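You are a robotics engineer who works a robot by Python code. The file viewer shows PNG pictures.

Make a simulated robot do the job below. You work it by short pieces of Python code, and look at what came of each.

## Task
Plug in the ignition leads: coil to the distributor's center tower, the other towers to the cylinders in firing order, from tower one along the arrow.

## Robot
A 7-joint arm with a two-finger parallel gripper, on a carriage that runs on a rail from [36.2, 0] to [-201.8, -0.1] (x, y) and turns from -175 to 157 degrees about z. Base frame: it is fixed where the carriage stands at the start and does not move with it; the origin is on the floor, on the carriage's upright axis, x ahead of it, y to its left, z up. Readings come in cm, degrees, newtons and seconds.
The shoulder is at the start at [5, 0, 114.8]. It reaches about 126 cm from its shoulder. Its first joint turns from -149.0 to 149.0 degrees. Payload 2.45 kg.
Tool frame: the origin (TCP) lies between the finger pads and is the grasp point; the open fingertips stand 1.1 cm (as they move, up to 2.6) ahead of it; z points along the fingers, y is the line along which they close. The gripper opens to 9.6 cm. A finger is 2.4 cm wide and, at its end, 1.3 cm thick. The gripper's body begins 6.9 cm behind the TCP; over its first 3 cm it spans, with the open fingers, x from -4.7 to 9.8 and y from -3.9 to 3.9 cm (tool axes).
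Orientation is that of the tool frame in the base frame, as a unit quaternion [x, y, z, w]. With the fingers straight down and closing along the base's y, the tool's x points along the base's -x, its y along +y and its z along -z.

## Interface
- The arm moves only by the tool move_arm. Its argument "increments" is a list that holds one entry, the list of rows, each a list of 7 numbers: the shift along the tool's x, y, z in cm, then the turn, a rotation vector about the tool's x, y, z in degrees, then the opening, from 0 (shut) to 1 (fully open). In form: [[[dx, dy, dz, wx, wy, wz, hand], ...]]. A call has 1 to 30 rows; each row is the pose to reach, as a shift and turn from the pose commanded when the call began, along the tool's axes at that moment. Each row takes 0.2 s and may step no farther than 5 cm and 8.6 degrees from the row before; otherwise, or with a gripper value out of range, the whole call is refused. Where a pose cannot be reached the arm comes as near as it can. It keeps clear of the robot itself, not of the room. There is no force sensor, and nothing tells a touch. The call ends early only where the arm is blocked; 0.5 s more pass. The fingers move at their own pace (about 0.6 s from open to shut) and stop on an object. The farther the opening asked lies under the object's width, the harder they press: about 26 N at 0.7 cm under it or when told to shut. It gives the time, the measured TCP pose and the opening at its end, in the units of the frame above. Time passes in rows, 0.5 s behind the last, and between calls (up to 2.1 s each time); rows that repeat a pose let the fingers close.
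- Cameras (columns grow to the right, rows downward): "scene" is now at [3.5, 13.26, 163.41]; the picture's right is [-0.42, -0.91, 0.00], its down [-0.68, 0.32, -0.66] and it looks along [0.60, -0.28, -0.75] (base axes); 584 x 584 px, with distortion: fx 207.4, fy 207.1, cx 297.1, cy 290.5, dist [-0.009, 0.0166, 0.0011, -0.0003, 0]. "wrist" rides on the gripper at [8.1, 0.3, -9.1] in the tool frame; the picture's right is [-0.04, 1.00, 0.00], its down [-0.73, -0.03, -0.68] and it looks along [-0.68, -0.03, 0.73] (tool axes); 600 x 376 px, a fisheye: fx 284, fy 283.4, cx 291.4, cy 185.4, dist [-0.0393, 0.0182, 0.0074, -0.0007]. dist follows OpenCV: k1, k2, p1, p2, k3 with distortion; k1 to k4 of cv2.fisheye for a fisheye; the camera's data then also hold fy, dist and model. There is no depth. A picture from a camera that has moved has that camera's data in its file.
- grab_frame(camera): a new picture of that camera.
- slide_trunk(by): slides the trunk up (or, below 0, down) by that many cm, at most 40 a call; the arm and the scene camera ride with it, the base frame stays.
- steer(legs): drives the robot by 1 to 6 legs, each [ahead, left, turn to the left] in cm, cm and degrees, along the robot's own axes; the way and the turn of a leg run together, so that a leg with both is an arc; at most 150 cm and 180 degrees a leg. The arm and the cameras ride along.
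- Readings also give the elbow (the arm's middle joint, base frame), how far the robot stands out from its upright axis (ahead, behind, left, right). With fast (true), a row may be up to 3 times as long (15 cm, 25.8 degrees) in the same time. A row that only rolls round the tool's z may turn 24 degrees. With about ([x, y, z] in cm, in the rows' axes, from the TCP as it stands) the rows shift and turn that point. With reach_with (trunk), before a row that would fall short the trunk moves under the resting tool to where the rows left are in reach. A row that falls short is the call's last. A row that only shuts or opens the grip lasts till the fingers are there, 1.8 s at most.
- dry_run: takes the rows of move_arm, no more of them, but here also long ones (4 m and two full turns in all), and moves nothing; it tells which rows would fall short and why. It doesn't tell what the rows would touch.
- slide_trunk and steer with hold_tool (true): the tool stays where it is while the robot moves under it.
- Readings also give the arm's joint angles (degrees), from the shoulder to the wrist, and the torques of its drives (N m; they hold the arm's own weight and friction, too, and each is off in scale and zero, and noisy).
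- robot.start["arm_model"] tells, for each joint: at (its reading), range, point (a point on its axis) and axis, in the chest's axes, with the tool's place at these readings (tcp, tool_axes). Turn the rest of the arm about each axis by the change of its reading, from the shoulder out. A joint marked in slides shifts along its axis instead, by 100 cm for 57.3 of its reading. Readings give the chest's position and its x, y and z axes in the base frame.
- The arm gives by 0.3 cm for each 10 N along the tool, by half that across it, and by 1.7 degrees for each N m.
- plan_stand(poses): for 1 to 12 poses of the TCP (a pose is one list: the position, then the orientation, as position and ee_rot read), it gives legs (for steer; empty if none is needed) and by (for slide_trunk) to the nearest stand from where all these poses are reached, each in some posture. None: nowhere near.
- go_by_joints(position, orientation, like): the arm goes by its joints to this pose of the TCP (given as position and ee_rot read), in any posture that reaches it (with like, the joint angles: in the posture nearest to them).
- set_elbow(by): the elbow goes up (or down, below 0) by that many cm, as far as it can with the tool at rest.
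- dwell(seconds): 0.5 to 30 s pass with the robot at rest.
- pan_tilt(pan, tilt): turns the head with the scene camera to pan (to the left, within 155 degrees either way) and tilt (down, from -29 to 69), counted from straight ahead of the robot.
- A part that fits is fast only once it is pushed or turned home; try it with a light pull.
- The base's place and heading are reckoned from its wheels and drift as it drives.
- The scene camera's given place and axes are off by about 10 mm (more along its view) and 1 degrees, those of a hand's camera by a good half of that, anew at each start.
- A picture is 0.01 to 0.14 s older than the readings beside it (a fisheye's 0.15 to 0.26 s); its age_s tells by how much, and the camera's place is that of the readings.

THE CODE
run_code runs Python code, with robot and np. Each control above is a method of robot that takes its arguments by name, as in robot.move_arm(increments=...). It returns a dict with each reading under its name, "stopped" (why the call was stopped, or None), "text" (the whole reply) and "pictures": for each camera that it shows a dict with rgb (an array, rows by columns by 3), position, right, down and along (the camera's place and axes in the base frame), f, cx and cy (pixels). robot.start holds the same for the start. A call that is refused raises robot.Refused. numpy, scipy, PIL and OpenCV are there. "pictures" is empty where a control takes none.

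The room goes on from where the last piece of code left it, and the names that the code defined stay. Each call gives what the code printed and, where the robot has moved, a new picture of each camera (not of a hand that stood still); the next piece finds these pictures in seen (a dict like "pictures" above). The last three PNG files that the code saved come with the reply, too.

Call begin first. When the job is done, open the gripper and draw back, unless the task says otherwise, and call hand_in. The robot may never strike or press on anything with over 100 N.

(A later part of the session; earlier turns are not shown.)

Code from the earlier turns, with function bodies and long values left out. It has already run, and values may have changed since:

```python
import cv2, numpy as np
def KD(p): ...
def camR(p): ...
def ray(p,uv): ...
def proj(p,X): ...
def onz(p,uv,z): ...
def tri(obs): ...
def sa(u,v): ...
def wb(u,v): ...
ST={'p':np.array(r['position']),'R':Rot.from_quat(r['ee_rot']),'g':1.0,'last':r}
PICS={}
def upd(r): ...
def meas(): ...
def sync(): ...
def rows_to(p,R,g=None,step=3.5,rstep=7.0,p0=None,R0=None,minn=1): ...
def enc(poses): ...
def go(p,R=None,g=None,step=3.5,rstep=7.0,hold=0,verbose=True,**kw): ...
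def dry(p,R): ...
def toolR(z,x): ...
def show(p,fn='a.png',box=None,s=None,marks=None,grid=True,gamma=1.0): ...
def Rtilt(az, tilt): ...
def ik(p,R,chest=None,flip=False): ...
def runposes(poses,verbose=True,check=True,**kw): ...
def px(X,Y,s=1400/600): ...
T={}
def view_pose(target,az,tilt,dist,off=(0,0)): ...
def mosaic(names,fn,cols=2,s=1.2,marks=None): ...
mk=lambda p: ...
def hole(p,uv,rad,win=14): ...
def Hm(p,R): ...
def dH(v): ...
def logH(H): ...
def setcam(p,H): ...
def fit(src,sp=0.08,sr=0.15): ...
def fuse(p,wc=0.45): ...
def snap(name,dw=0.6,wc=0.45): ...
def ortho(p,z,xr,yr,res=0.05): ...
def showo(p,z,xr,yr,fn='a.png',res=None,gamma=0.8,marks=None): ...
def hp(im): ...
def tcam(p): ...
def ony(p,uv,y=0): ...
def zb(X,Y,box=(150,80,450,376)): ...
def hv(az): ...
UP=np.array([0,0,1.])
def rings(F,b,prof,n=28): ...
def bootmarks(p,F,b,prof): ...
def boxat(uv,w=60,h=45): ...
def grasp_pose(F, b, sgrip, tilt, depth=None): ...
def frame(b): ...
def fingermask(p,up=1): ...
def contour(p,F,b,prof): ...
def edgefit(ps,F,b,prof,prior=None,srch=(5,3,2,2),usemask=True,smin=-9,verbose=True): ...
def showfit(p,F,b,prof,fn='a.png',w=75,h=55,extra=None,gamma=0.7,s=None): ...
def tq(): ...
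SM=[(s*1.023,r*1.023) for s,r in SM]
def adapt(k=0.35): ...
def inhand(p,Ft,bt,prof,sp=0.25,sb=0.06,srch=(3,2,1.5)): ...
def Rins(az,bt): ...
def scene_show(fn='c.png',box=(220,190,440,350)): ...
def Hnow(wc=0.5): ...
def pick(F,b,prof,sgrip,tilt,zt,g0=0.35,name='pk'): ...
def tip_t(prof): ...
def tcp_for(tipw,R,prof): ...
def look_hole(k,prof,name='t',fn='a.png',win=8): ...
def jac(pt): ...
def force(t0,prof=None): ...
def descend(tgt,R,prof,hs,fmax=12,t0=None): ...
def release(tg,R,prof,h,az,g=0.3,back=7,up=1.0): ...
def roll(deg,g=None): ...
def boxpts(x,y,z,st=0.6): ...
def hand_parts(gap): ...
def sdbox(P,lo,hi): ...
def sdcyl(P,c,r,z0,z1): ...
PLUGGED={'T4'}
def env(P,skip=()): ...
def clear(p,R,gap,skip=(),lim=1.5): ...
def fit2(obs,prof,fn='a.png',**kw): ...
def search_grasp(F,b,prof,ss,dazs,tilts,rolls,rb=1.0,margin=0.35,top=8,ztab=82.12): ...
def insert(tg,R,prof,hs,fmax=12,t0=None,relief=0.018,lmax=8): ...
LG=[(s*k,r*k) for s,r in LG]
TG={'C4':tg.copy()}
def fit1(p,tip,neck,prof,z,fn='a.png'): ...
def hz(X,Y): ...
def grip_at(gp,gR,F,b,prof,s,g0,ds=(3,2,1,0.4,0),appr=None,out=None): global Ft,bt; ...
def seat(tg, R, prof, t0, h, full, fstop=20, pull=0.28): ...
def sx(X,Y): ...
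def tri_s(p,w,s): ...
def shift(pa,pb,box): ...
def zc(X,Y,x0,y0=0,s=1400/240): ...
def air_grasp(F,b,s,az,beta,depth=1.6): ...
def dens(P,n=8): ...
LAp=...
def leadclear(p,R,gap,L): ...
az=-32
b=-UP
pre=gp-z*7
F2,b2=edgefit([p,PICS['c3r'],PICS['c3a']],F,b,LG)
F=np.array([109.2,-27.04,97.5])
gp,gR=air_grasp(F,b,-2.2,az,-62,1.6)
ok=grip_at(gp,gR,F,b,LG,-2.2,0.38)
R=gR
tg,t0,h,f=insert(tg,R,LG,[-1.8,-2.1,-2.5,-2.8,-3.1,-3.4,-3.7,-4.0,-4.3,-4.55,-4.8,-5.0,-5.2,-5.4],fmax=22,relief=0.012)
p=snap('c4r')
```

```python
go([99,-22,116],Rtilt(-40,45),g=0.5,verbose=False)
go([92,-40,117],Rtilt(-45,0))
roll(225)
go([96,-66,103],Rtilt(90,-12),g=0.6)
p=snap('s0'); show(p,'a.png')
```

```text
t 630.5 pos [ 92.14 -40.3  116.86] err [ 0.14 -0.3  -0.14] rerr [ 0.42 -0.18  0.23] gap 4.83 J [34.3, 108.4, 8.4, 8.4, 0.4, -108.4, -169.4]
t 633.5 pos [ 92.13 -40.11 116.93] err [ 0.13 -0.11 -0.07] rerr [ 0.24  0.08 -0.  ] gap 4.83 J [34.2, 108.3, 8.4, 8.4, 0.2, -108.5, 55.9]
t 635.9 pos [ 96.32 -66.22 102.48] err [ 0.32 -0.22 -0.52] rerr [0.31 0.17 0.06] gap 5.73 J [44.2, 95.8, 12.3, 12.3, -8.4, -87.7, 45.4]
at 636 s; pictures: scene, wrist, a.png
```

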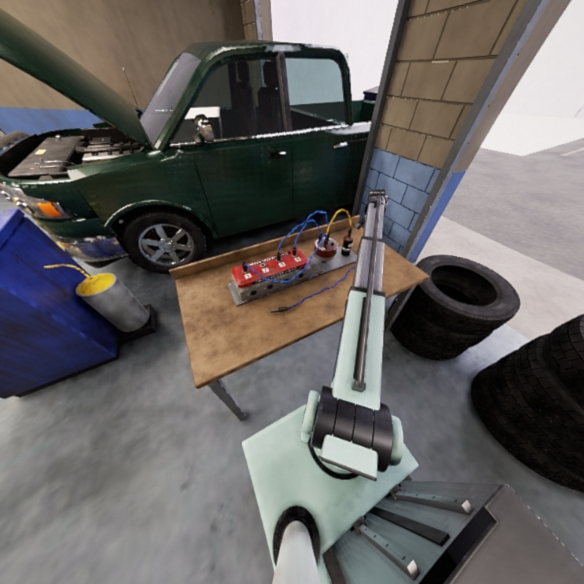

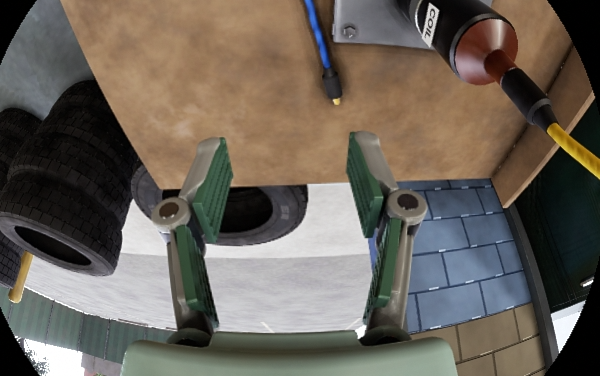

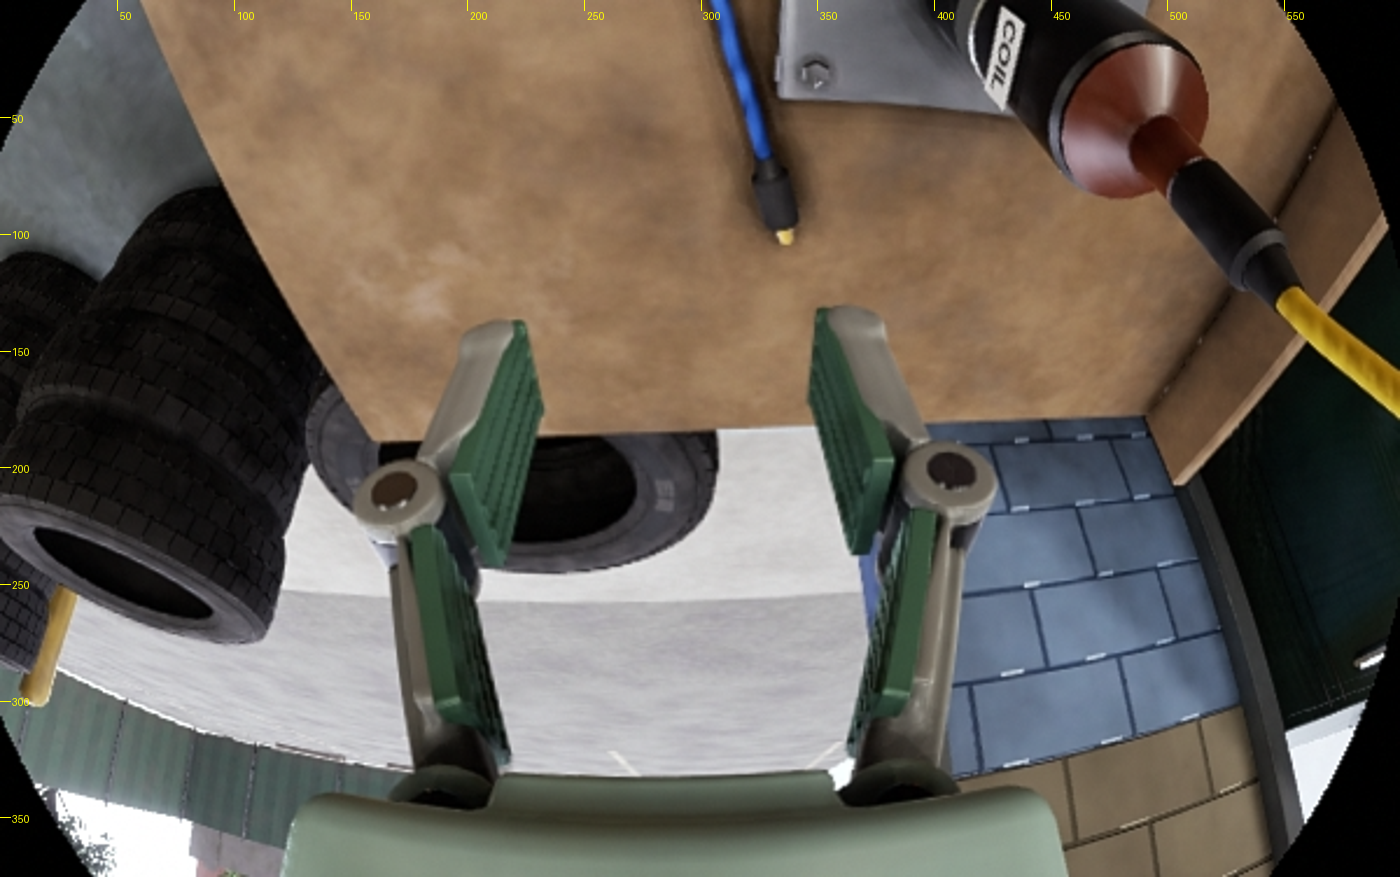

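```python
F,b=fit1(PICS['s0'],(787,244),(764,160),SM,82.95)
print(np.degrees(np.arctan2(b[1],b[0])))
gp,gR=grasp_pose(F,b,-1.75,10,1.85); print(gp,ik(gp,gR),clear(gp,gR,3.4,lim=4))
# insertion at T2
LAp2=np.vstack([LAp,[[99.5,-38,105.5],[102,-41,105.5],[104.5,-43,104.3],[106.7,-44.4,102.2]]])
bt0=np.array([-np.sin(np.radians(80)),0,np.cos(np.radians(80))]); Ft0=np.array([0,0.08,1.85])+1.75*bt0
for az in (-15,-10,0,10,20,30,40):
    R=Rins(az,bt0); p_=T['T2']-R.apply(Ft0)
    print(az,ik(p_,R),clear(p_,R,1.74,lim=2.5),'| open',clear(p_,R,2.9,lim=1.5),leadclear(p_,R,2.9,LAp2))
```

```text
fit F [101.38 -75.86  82.95] b [0.271, -0.962, -0.0] medres px 0.26 n 56
-74.247874761338
[100.82 -73.87  84.77] (array([ 46.4,  84.8,  14.7,  14.7,  -4.8, -76. ,  28.6]), True) [(-0.02, 'tip', 'table'), (2.65, 'tip', 'plate'), (3.47, 'knuckle', 'plate'), (3.91, 'knuckle', 'table')]
-15 (array([ 40.2,  80.7,   6.4,   6.4,  86.2, -24.9,  89.5]), True) [(0.31, 'tip', 'TCboot'), (0.44, 'tip', 'T2'), (0.76, 'tip', 'TC'), (1.63, 'knuckle', 'T1boot'), (1.77, 'tip', 'T1boot'), (1.92, 'tip', 'T1'), (2.2, 'knuckle', 'T1'), (2.46, 'tip', 'dist')] | open [(-0.01, 'tip', 'TCboot'), (0.59, 'tip', 'TC'), (0.7, 'tip', 'T2'), (1.19, 'tip', 'T1boot'), (1.22, 'knuckle', 'T1boot'), (1.4, 'tip', 'T1')] {'tip': 2.3, 'knuckle': 2.1, 'body': 3.5, 'cam': 4.6, 'wrist': 7.8}
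-10 (array([ 41.7,  80.9,   6.7,   6.7,  85.8, -31.3,  88.8]), True) [(0.41, 'tip', 'TCboot'), (0.44, 'tip', 'T2'), (0.89, 'tip', 'TC'), (1.87, 'tip', 'T1boot'), (1.98, 'tip', 'T1'), (2.0, 'knuckle', 'T1boot'), (2.46, 'tip', 'dist')] | open [(0.21, 'tip', 'TCboot'), (0.7, 'tip', 'T2'), (0.76, 'tip', 'TC'), (1.29, 'tip', 'T1boot'), (1.45, 'tip', 'T1')] {'tip': 2.5, 'knuckle': 2.5, 'body': 4.3, 'cam': 5.3, 'wrist': 9.0}
0 (array([ 44.3,  81.2,   7.4,   7.4,  84.7, -43.7,  87.6]), True) [(0.44, 'tip', 'T2'), (0.71, 'tip', 'TCboot'), (1.21, 'tip', 'TC'), (1.94, 'tip', 'T1boot'), (2.01, 'tip', 'T1'), (2.46, 'tip', 'dist')] | open [(0.69, 'tip', 'TCboot'), (0.7, 'tip', 'T2'), (1.19, 'tip', 'TC'), (1.36, 'tip', 'T1boot'), (1.46, 'tip', 'T1')] {'tip': 2.6, 'knuckle': 3.2, 'body': 5.8, 'cam': 6.7, 'wrist': 11.3}
10 (array([ 46.4,  81.5,   8.3,   8.3,  83.6, -55.6,  86.5]), True) [(0.44, 'tip', 'T2'), (1.1, 'tip', 'TCboot'), (1.58, 'tip', 'TC'), (1.86, 'tip', 'T1boot'), (1.93, 'tip', 'T1'), (2.46, 'tip', 'dist')] | open [(0.7, 'tip', 'T2'), (1.09, 'tip', 'TCboot'), (1.28, 'tip', 'T1boot'), (1.38, 'tip', 'T1')] {'tip': 2.6, 'knuckle': 4.0, 'body': 7.2, 'cam': 8.0, 'wrist': 13.3}
20 (array([ 47.8,  81.9,   9.3,   9.3,  82.5, -66.9,  85.4]), True) [(0.44, 'tip', 'T2'), (1.41, 'tip', 'TCboot'), (1.75, 'tip', 'T1boot'), (1.87, 'tip', 'TC'), (1.95, 'tip', 'T1'), (2.46, 'tip', 'dist')] | open [(0.7, 'tip', 'T2'), (1.2, 'tip', 'T1boot'), (1.4, 'tip', 'TCboot'), (1.46, 'tip', 'T1')] {'tip': 2.6, 'knuckle': 4.8, 'body': 8.6, 'cam': 9.2, 'wrist': 15.1}
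30 (array([ 48.7,  82.3,  10.4,  10.4,  81.4, -77.6,  84.2]), True) [(0.44, 'tip', 'T2'), (1.62, 'tip', 'TCboot'), (1.78, 'tip', 'T1boot'), (2.08, 'tip', 'TC'), (2.09, 'tip', 'T1'), (2.46, 'tip', 'dist')] | open [(0.7, 'tip', 'T2'), (1.34, 'tip', 'T1boot')] {'tip': 2.7, 'knuckle': 5.5, 'body': 9.8, 'cam': 10.2, 'wrist': 16.7}
40 (array([ 49. ,  82.6,  11.5,  11.5,  80.2, -87.7,  82.9]), True) [(0.44, 'tip', 'T2'), (1.8, 'tip', 'TCboot'), (1.94, 'tip', 'T1boot'), (2.25, 'tip', 'TC'), (2.27, 'tip', 'T4boot'), (2.33, 'tip', 'T1'), (2.46, 'tip', 'dist')] | open [(0.7, 'tip', 'T2')] {'tip': 2.9, 'knuckle': 6.2, 'body': 10.9, 'cam': 11.2, 'wrist': 18.0}
at 636 s; pictures: a.png
```

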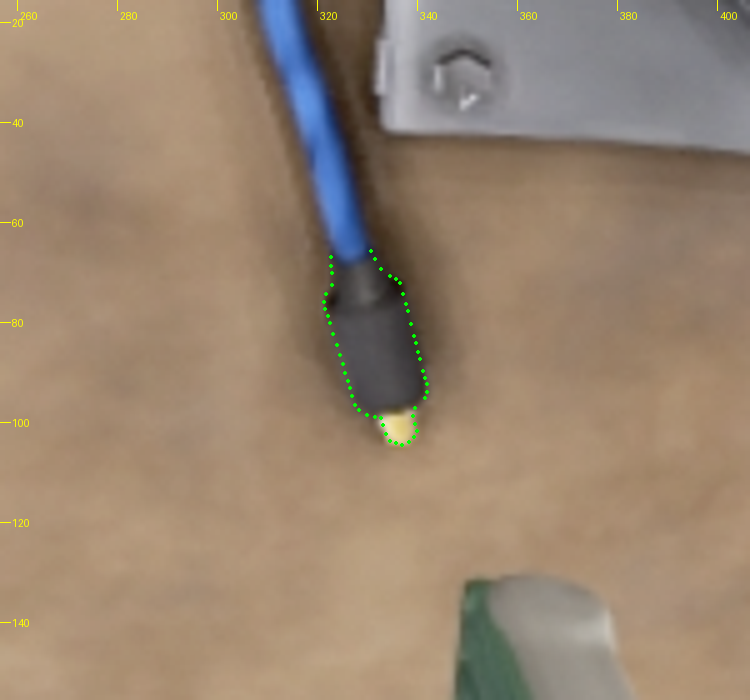

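```python
go(gp+UP*10+np.array([-1.5,0,0]),gR,g=0.35,verbose=False)
go(gp+UP*4,gR,g=0.35,step=2)
p=snap('s1'); F,b=edgefit([p,PICS['s0']],F,b,SM,prior=lambda f,b:np.r_[(f[2]-82.95)/0.05,b[2]/0.01]); showfit(p,F,b,SM,'a.png',s=5,h=70)
F1,b1=edgefit([p],F,b,SM,prior=lambda f,b:np.r_[(f[2]-82.95)/0.05,b[2]/0.01])
```

```text
t 639.3 pos [101.01 -73.97  88.38] err [ 0.19 -0.1  -0.39] rerr [0.39 0.06 0.17] gap 3.31 J [46.4, 87.0, 14.7, 14.7, -4.4, -78.4, 28.2]
fit F [101.38 -75.83  82.94] b [0.259, -0.966, -0.0] medres px 0.2 n 157
fit F [101.38 -75.83  82.94] b [0.257, -0.966, -0.001] medres px 0.19 n 103
at 640 s; pictures: scene, wrist, a.png
```

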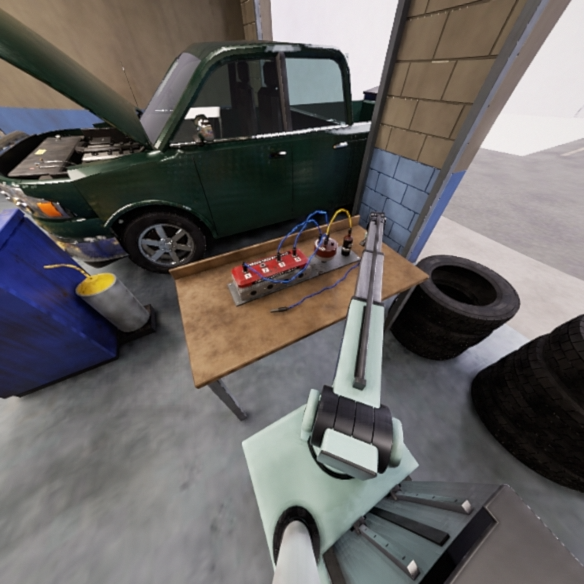

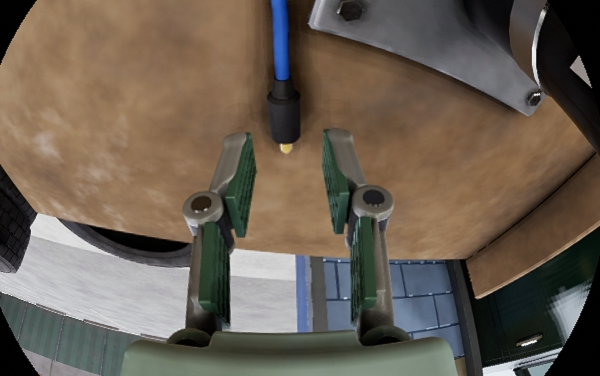

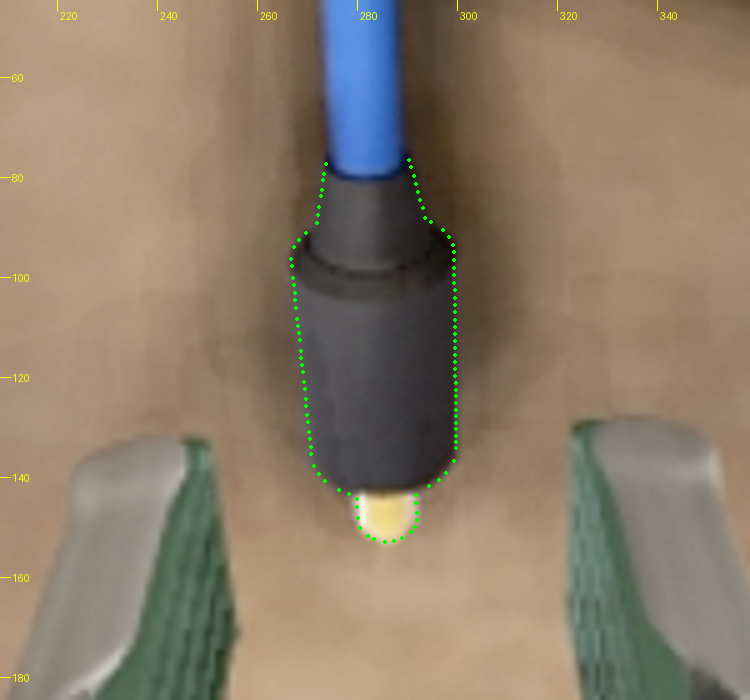

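```python
Ft,bt=pick(F,b,SM,-1.75,10,84.9,g0=0.35)
print(ST['last']['finger_gap'])
go(ST['p']+UP*3,step=1.0,verbose=False)
go(ST['p']+np.array([-3,0,4]),step=2.0)
p=snap('s2'); Fi,bi=inhand(p,Ft,bt,SM); print(Ft,bt)
showfit(tcam(p),Fi,bi,SM,'a.png',s=5,h=70)
```

```text
t 641.8 pos [101.02 -73.79  84.69] err [ 0.18  0.02 -0.21] rerr [ 0.4  -0.02  0.08] gap 3.31 J [46.3, 84.9, 14.8, 14.8, -4.6, -76.4, 29.3]
[-0.65 34.18 -3.05 -2.99 -0.06  0.2  -0.01] [-0.41 28.63 -3.12 -2.18  0.08  0.   -0.03]
fit F [101.32 -75.9   82.87] b [0.244, -0.97, -0.002] medres px 0.23 n 117
t 644.0 pos [100.97 -73.77  84.72] err [ 0.13  0.04 -0.18] rerr [0.31 0.05 0.07] gap 1.83 J [46.3, 84.9, 14.8, 14.8, -4.7, -76.4, 29.4]
before closing [-1.78 -0.16  2.26] [-0.985, -0.016, 0.171]
1.83
t 646.3 pos [ 98.05 -73.94  91.49] err [ 0.21 -0.13 -0.41] rerr [0.31 0.05 0.07] gap 1.83 J [47.6, 88.8, 14.1, 14.1, -4.5, -80.2, 27.7]
in hand F [-1.75  0.08  2.24] b [-0.984, 0.001, 0.178] beta -79.7 tip [-3.16  0.09  2.5 ]
[-1.78  0.08  2.26] [-0.99  0.    0.17]
at 647 s; pictures: scene, wrist, a.png
```

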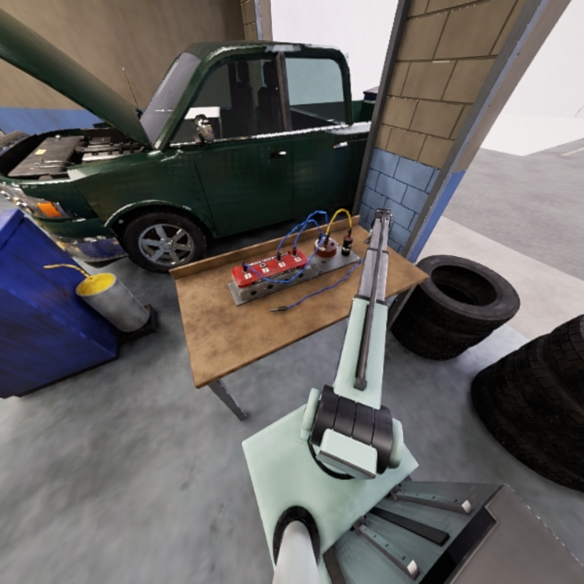

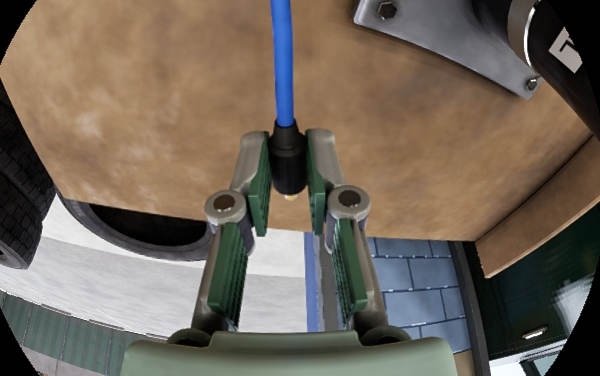

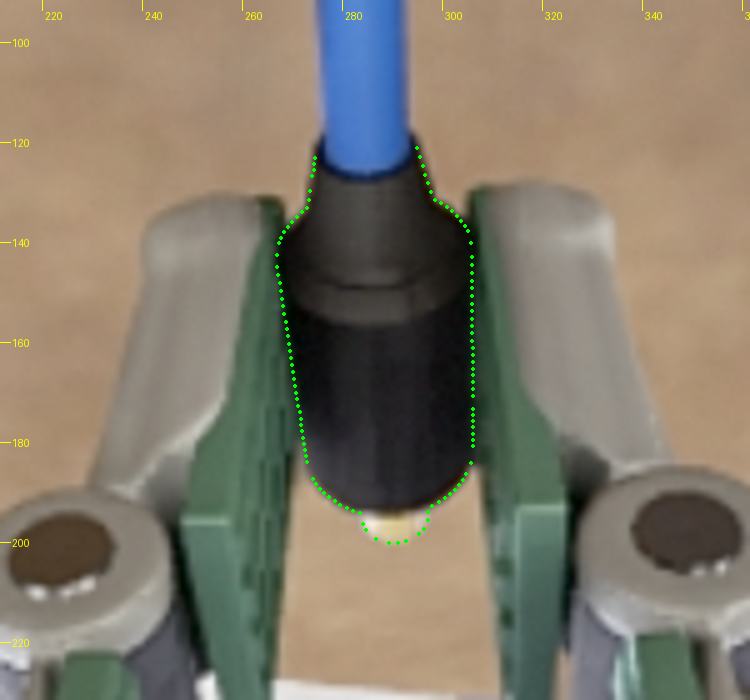

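```python
Ft,bt=(Fi+Ft)/2,(bi+bt)/np.linalg.norm(bi+bt)
go([93,-69,98],Rtilt(90,25),step=2.5,rstep=5,verbose=False)
go([92,-63,102],Rtilt(60,58),step=2.5,rstep=5,verbose=False)
go([96,-57,104],Rins(30,bt),step=2.5,rstep=5)
p=snap('s3'); Fi,bi=inhand(p,Ft,bt,SM); show(p,'a.png'); scene_show('c.png',box=(240,190,400,330))
```

```text
t 653.6 pos [ 96.14 -57.24 103.72] err [ 0.14 -0.24 -0.28] rerr [0.34 0.01 0.23] gap 1.83 J [56.5, 84.9, 10.2, 10.2, 80.4, -86.1, 85.8]
in hand F [-1.64  0.09  2.16] b [-0.987, 0.01, 0.163] beta -80.6 tip [-3.05  0.11  2.4 ]
at 654 s; pictures: scene, wrist, a.png, c.png
```

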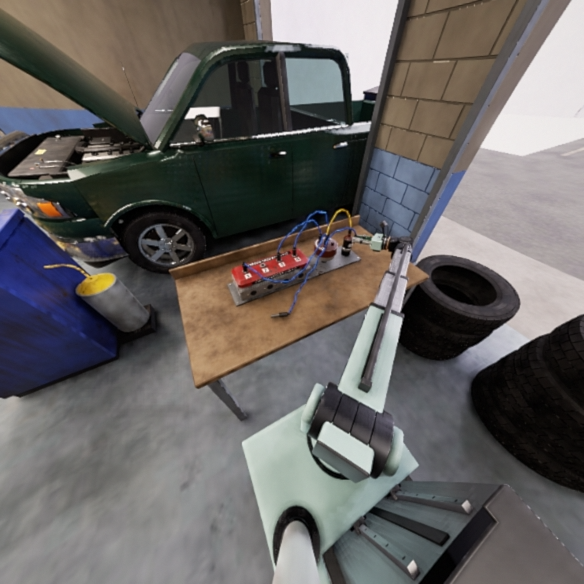

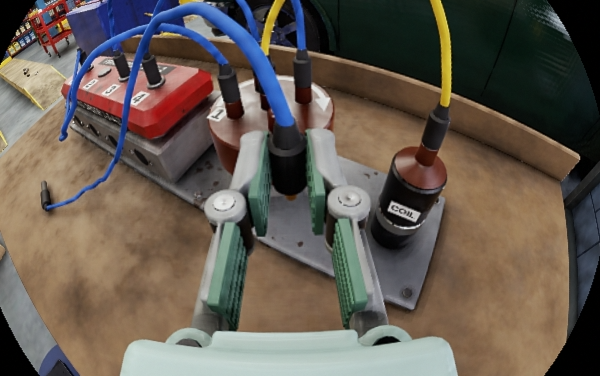

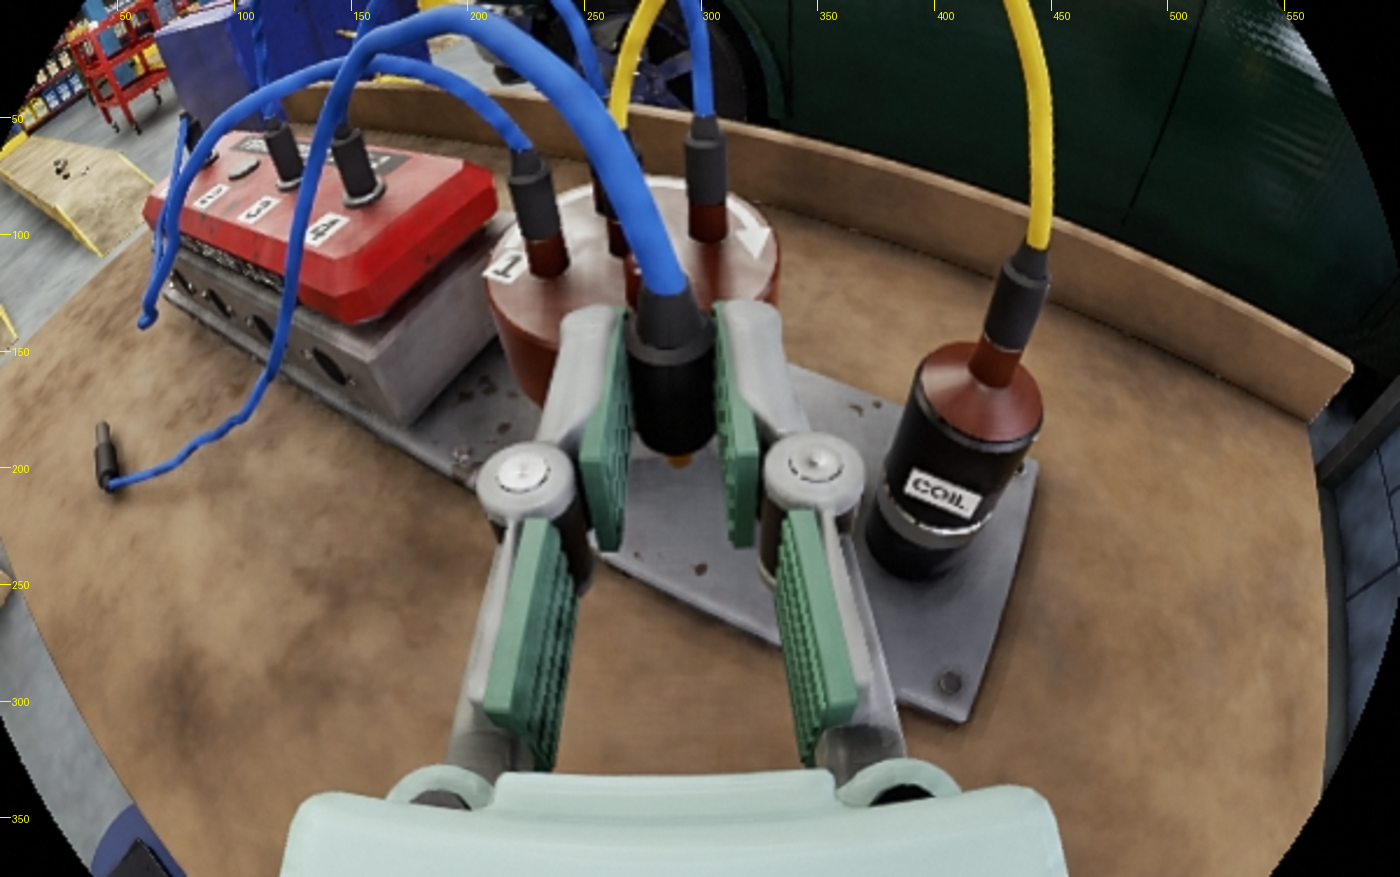

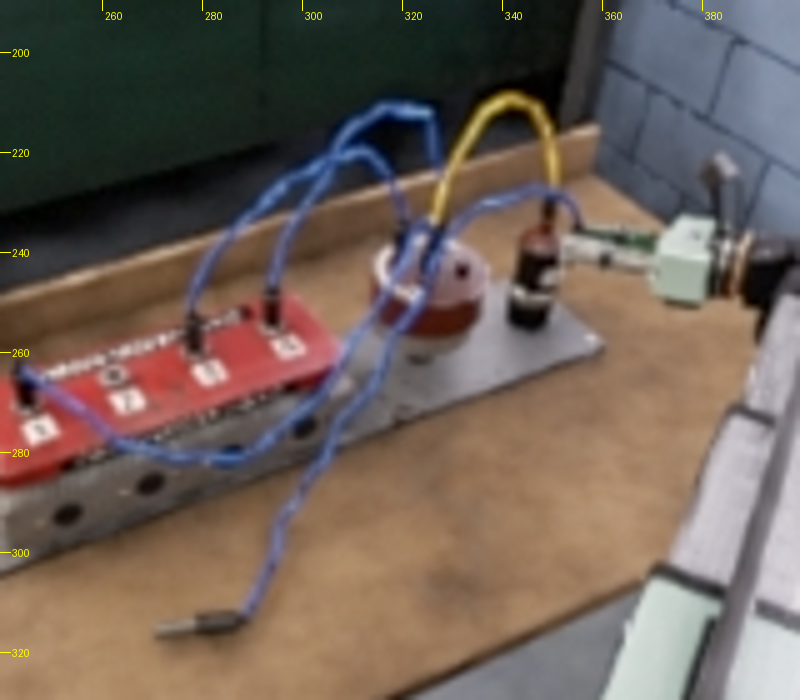

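```python
az=28; R=Rins(az,bt); tg=T['T2']+np.array([-0.12,0,0])
go(tcp_for(tg+UP*3.0-hv(az)*3,R,SM),R,step=2,verbose=False)
go(tcp_for(tg+UP*1.7,R,SM),R,step=1.2)
p=look_hole('T2',SM,'t2a'); Fi,bi=inhand(p,Ft,bt,SM); show(p,'b.png'); scene_show('c.png',box=(240,190,400,330))
```

```text
t 657.1 pos [104.99 -50.47 103.  ] err [ 0.06 -0.08 -0.29] rerr [ 0.26 -0.06  0.15] gap 1.83 J [48.6, 84.3, 10.1, 10.1, 81.1, -76.1, 86.8]
   T2 [290.24 210.36] offset [-0.13 -0.01  0.  ] r 0.34
   C3 [ 95.41 120.63] offset [-0.75 -2.1   0.  ] r 0.44
tip - socket [-0.11 -0.1   1.45]
in hand F [-1.75  0.07  2.25] b [-0.988, 0.002, 0.157] beta -81.0 tip [-3.17  0.07  2.47]
at 658 s; pictures: scene, wrist, a.png, b.png, c.png
```

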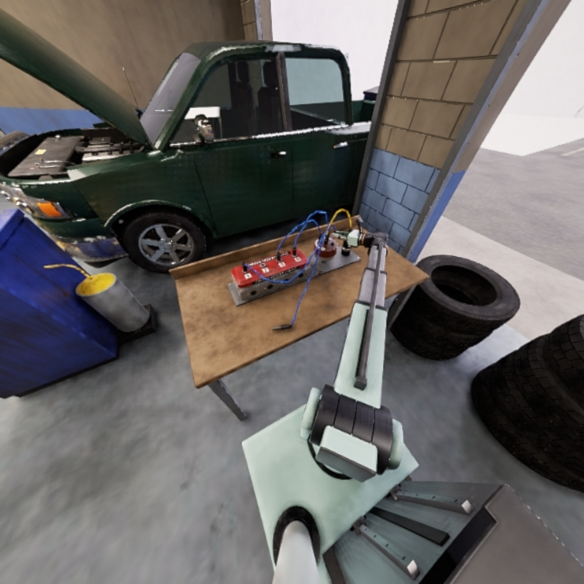

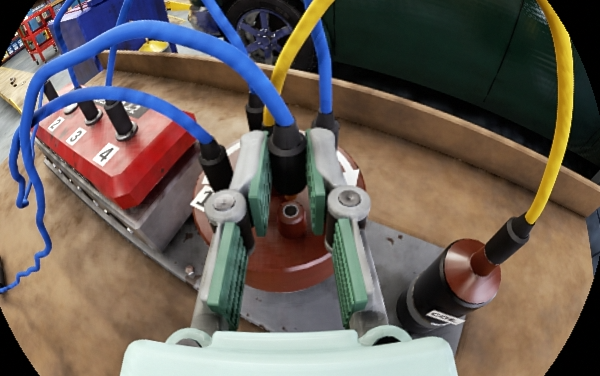

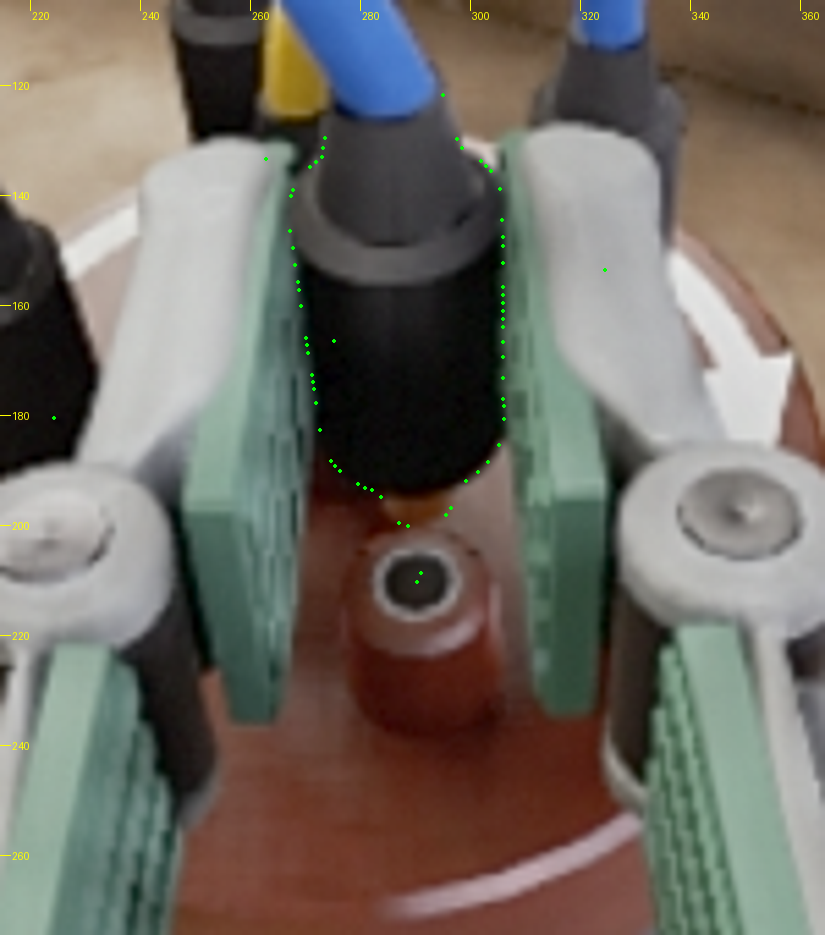

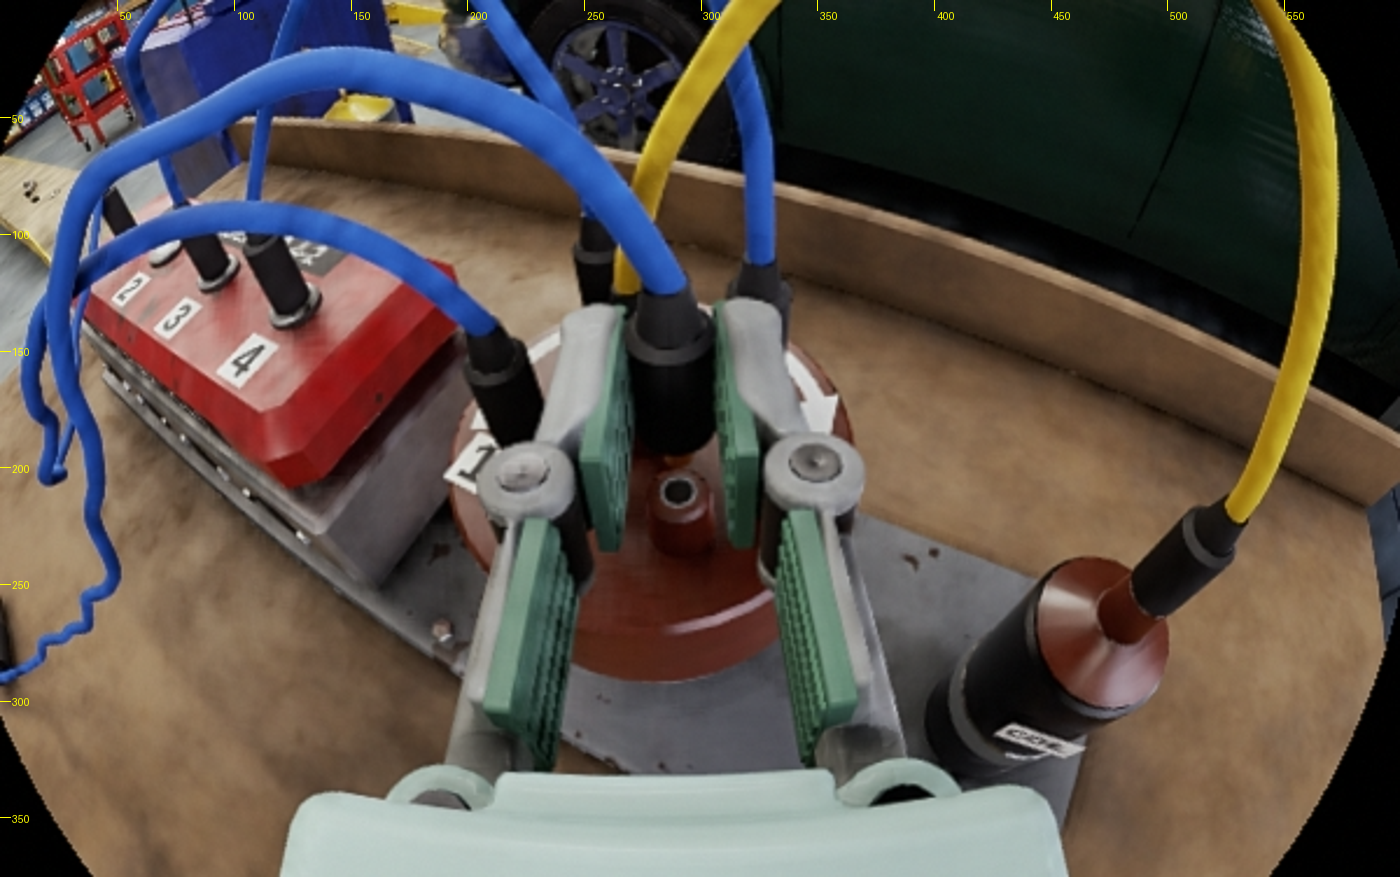

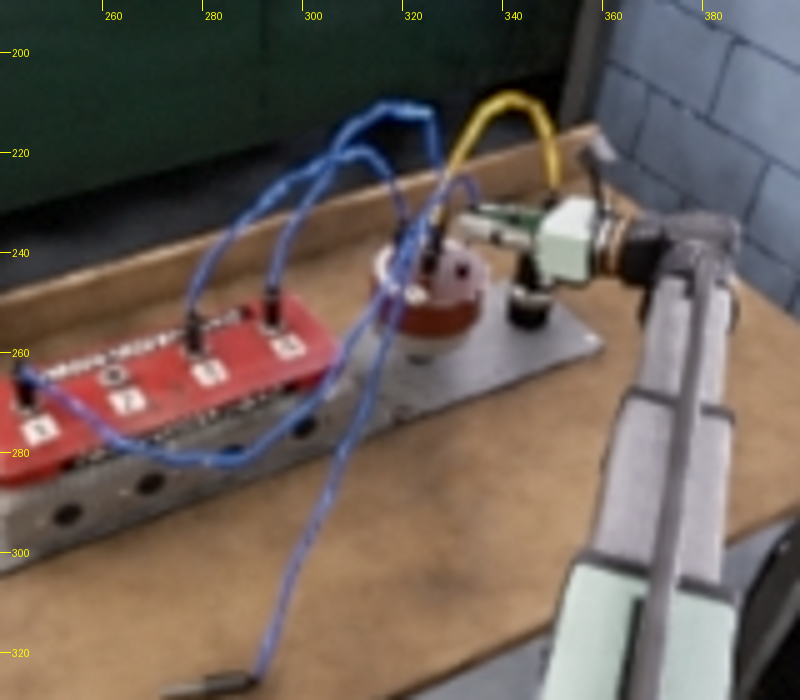

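```python
ps=robot.grab_frame(camera='scene')['pictures']['scene']
print('plug boot at',onz(ps,(290,326),83.1),onz(ps,(273,328),83.1),' edge',onz(ps,(315,330),82))
tg=tg+np.array([-0.02,0.09,0])
tg,t0,h,f=insert(tg,R,SM,[1.0,.55,.25,0,-.2,-.4,-.6],fmax=12)
print(tg,h,f)
p=snap('t2b'); show(p,'a.png',box=(215,105,365,275),gamma=0.7,s=5.5)
```

```text
plug boot at [77.81 -8.39 83.1 ] [80.48 -1.19 83.1 ]  edge [ 71.24 -17.69  82.  ]
h  1.00 tip [ 0.17 -0.06  0.64] F [0. 0. 0.] rerr [ 0.3 -0.1  0.2]
h  0.55 tip [ 0.12 -0.14  0.24] F [-0.6 -0.2 -0.7] rerr [ 0.3 -0.1  0.2]
h  0.25 tip [ 0.26 -0.13  0.03] F [ 0.   0.  -0.7] rerr [ 0.3 -0.   0.1]
h  0.00 tip [ 0.09 -0.08 -0.23] F [ 0.4 -0.  -0.7] rerr [ 0.3 -0.1  0.2]
h -0.20 tip [ 0.22 -0.03 -0.36] F [ 1.2 -0.8  0.7] rerr [ 0.2 -0.1 -0. ]
h -0.40 tip [ 0.15 -0.09 -0.48] F [ 0.6 -0.8  2.3] rerr [ 0.2 -0.1 -0. ]
h -0.60 tip [ 0.18 -0.02 -0.6 ] F [ 1.4 -0.5  2.4] rerr [ 0.3 -0.1  0.2]
[106.63 -49.48  98.03] -0.6 [ 1.37 -0.51  2.36]
at 663 s; pictures: scene, wrist, a.png
```

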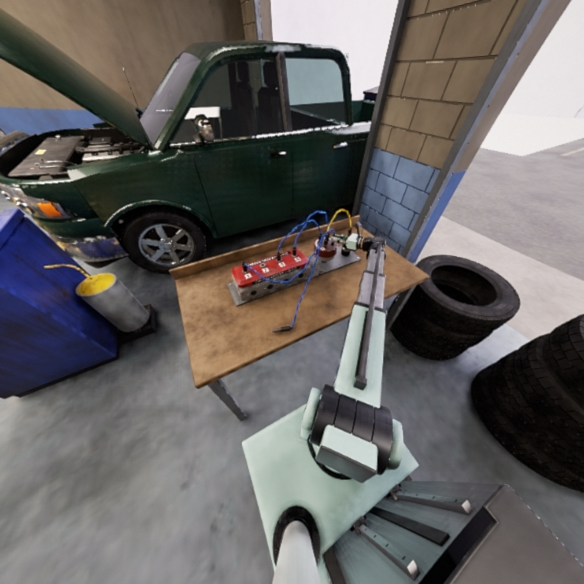

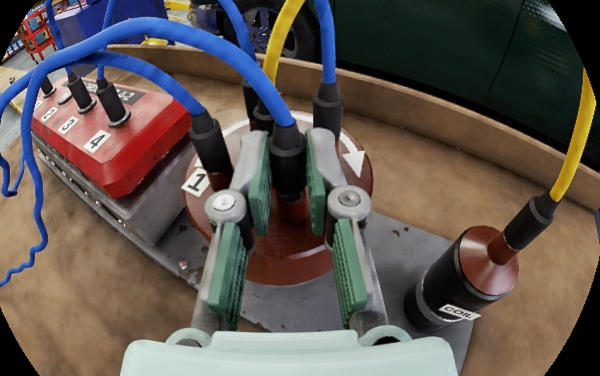

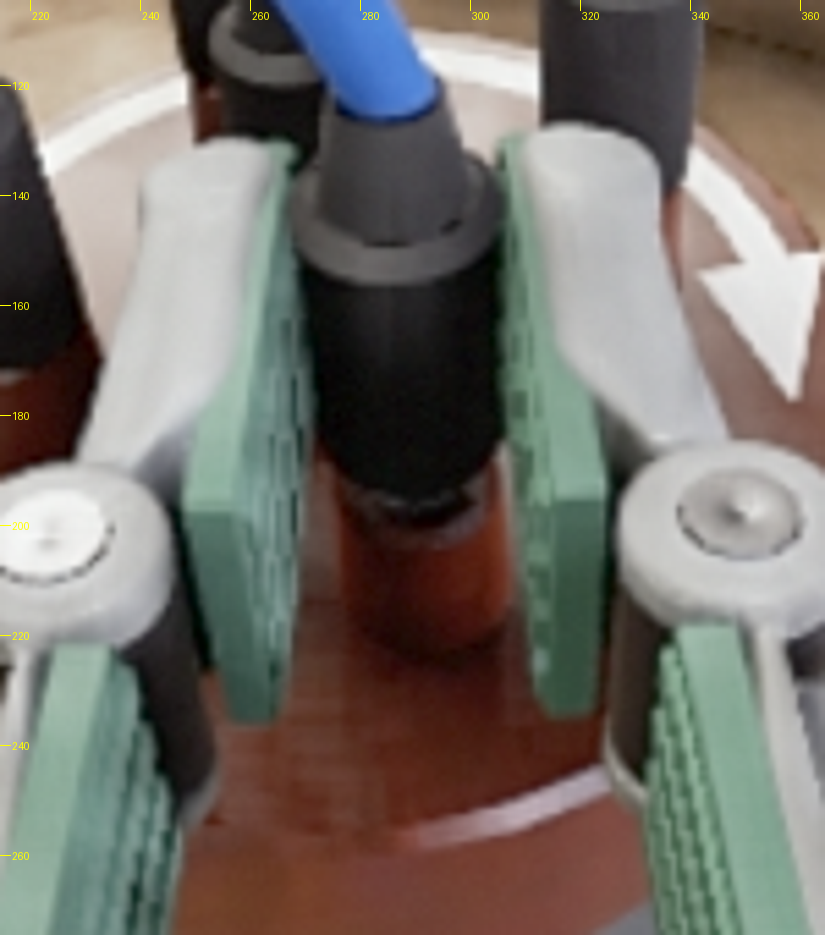

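```python
tg,d=seat(tg,R,SM,t0,h,1.45,pull=.25)
tg,t0,h,f=insert(tg,R,SM,[-1.6,-1.9,-2.15],fmax=24,t0=t0,relief=0)
p=snap('t2c'); show(p,'a.png',box=(215,105,365,275),gamma=0.7,s=5.5)
```

```text
h -0.77 tip [ 0.14 -0.02 -0.82] F [ 0.4 -1.   3.2] rerr [ 0.3 -0.2  0.2]
h -0.94 tip [ 0.16 -0.   -0.88] F [ 1.2 -0.9  5.1] rerr [ 0.3 -0.4  0. ]
h -1.11 tip [ 0.1  -0.04 -0.95] F [ 1.6 -1.1  7.8] rerr [ 0.4 -0.5  0. ]
h -1.28 tip [ 0.18 -0.02 -1.11] F [ 2.8 -1.  10.5] rerr [ 0.5 -0.8  0.1]
h -1.45 tip [ 0.09  0.03 -1.35] F [ 1.9 -1.4  8.5] rerr [ 0.4 -0.6 -0. ]
h -1.62 tip [ 0.05 -0.05 -1.57] F [ 0.3 -0.4  8.6] rerr [ 0.5 -0.5  0.2]
h -1.79 tip [ 0.05 -0.05 -1.57] F [ 0.8 -0.7 12.7] rerr [ 0.5 -0.7  0.2]
h -1.96 tip [ 0.05 -0.06 -1.57] F [ 1.4 -0.5 15.7] rerr [ 0.5 -0.8  0.1]
h -2.13 tip [ 0.06 -0.05 -1.57] F [ 2.1 -1.3 20.2] rerr [ 0.7 -1.  -0. ]
depth -1.57 pull:
h -1.87 tip [ 0.04 -0.03 -1.57] F [ 2.2 -0.7 17.1] rerr [ 0.7 -1.   0.1]
h -1.57 tip [ 0.02 -0.04 -1.57] F [ 0.6 -0.2  9.6] rerr [ 0.5 -0.7  0.1]
h -1.42 tip [ 0.01 -0.04 -1.57] F [0.8 0.  5.7] rerr [ 0.4 -0.3  0.2]
h -1.27 tip [ 0.02 -0.04 -1.56] F [0.  0.4 2. ] rerr [ 0.4 -0.3  0.2]
h -1.60 tip [ 0.02 -0.05 -1.57] F [-0.7  0.2  6.9] rerr [ 0.4 -0.2  0.1]
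h -1.90 tip [ 0.03 -0.03 -1.57] F [ 0.4 -0.2 13.6] rerr [ 0.6 -0.8  0.2]
h -2.15 tip [ 0.02 -0.04 -1.58] F [ 0.7 -0.4 19.3] rerr [ 0.5 -0.8  0.1]
at 672 s; pictures: scene, wrist, a.png
```

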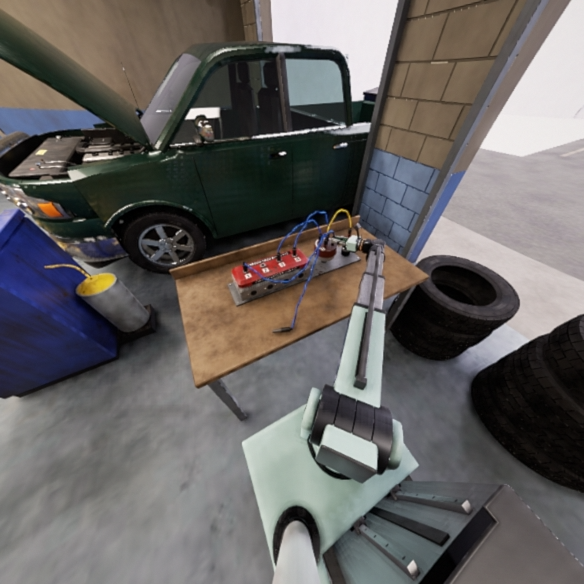

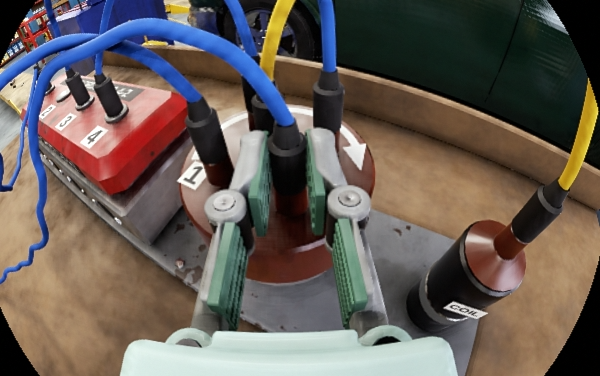

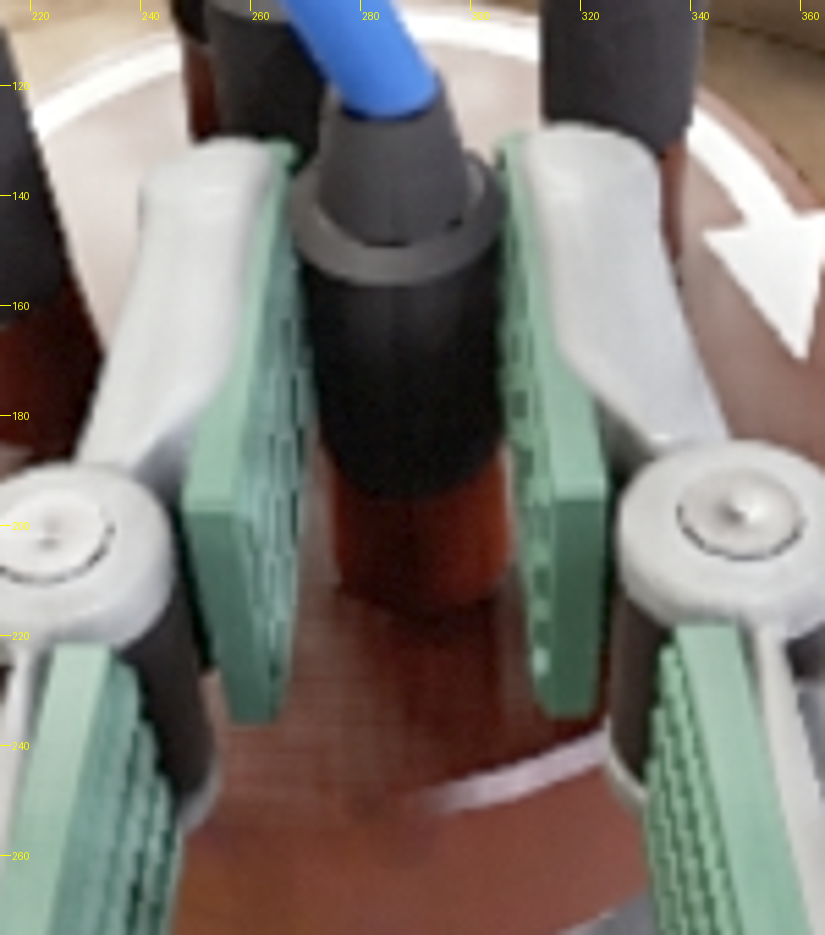

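```python
insert(tg,R,SM,[-1.5,-1.2,-1.05,-0.95],fmax=25,t0=t0,relief=0)
insert(tg,R,SM,[-1.5,-1.9,-2.15],fmax=24,t0=t0,relief=0)
release(tg,R,SM,-1.35,az,g=0.3,back=9,up=1.5)
PLUGGED.add('T2')
p=snap('t2r'); show(p,'a.png'); scene_show('c.png',box=(240,190,400,350))
```

```text
h -1.50 tip [ 0.02 -0.04 -1.57] F [-0.2  0.3  8.8] rerr [ 0.5 -0.7  0.1]
h -1.20 tip [ 0.01 -0.04 -1.57] F [-0.7  1.1  0.6] rerr [ 0.4 -0.2  0.2]
h -1.05 tip [ 0.01 -0.04 -1.57] F [-1.5  1.5 -2.3] rerr [0.4 0.2 0.3]
h -0.95 tip [ 0.01 -0.04 -1.57] F [-1.8  2.7 -4.5] rerr [0.3 0.3 0.4]
h -1.50 tip [ 0.02 -0.04 -1.56] F [0.3 1.6 3.4] rerr [ 0.4 -0.1  0.2]
h -1.90 tip [ 0.02 -0.04 -1.57] F [-0.5  0.8 11.8] rerr [ 0.5 -0.7  0.1]
h -2.15 tip [ 0.03 -0.03 -1.57] F [ 0.8 -0.3 18.7] rerr [ 0.6 -1.   0.2]
t 680.0 pos [ 97.23 -54.82 101.4 ] err [ 0.15 -0.23 -0.34] rerr [0.27 0.2  0.08] gap 2.82 J [54.9, 83.1, 9.7, 9.7, 80.7, -82.1, 84.7]
at 681 s; pictures: scene, wrist, a.png, c.png
```

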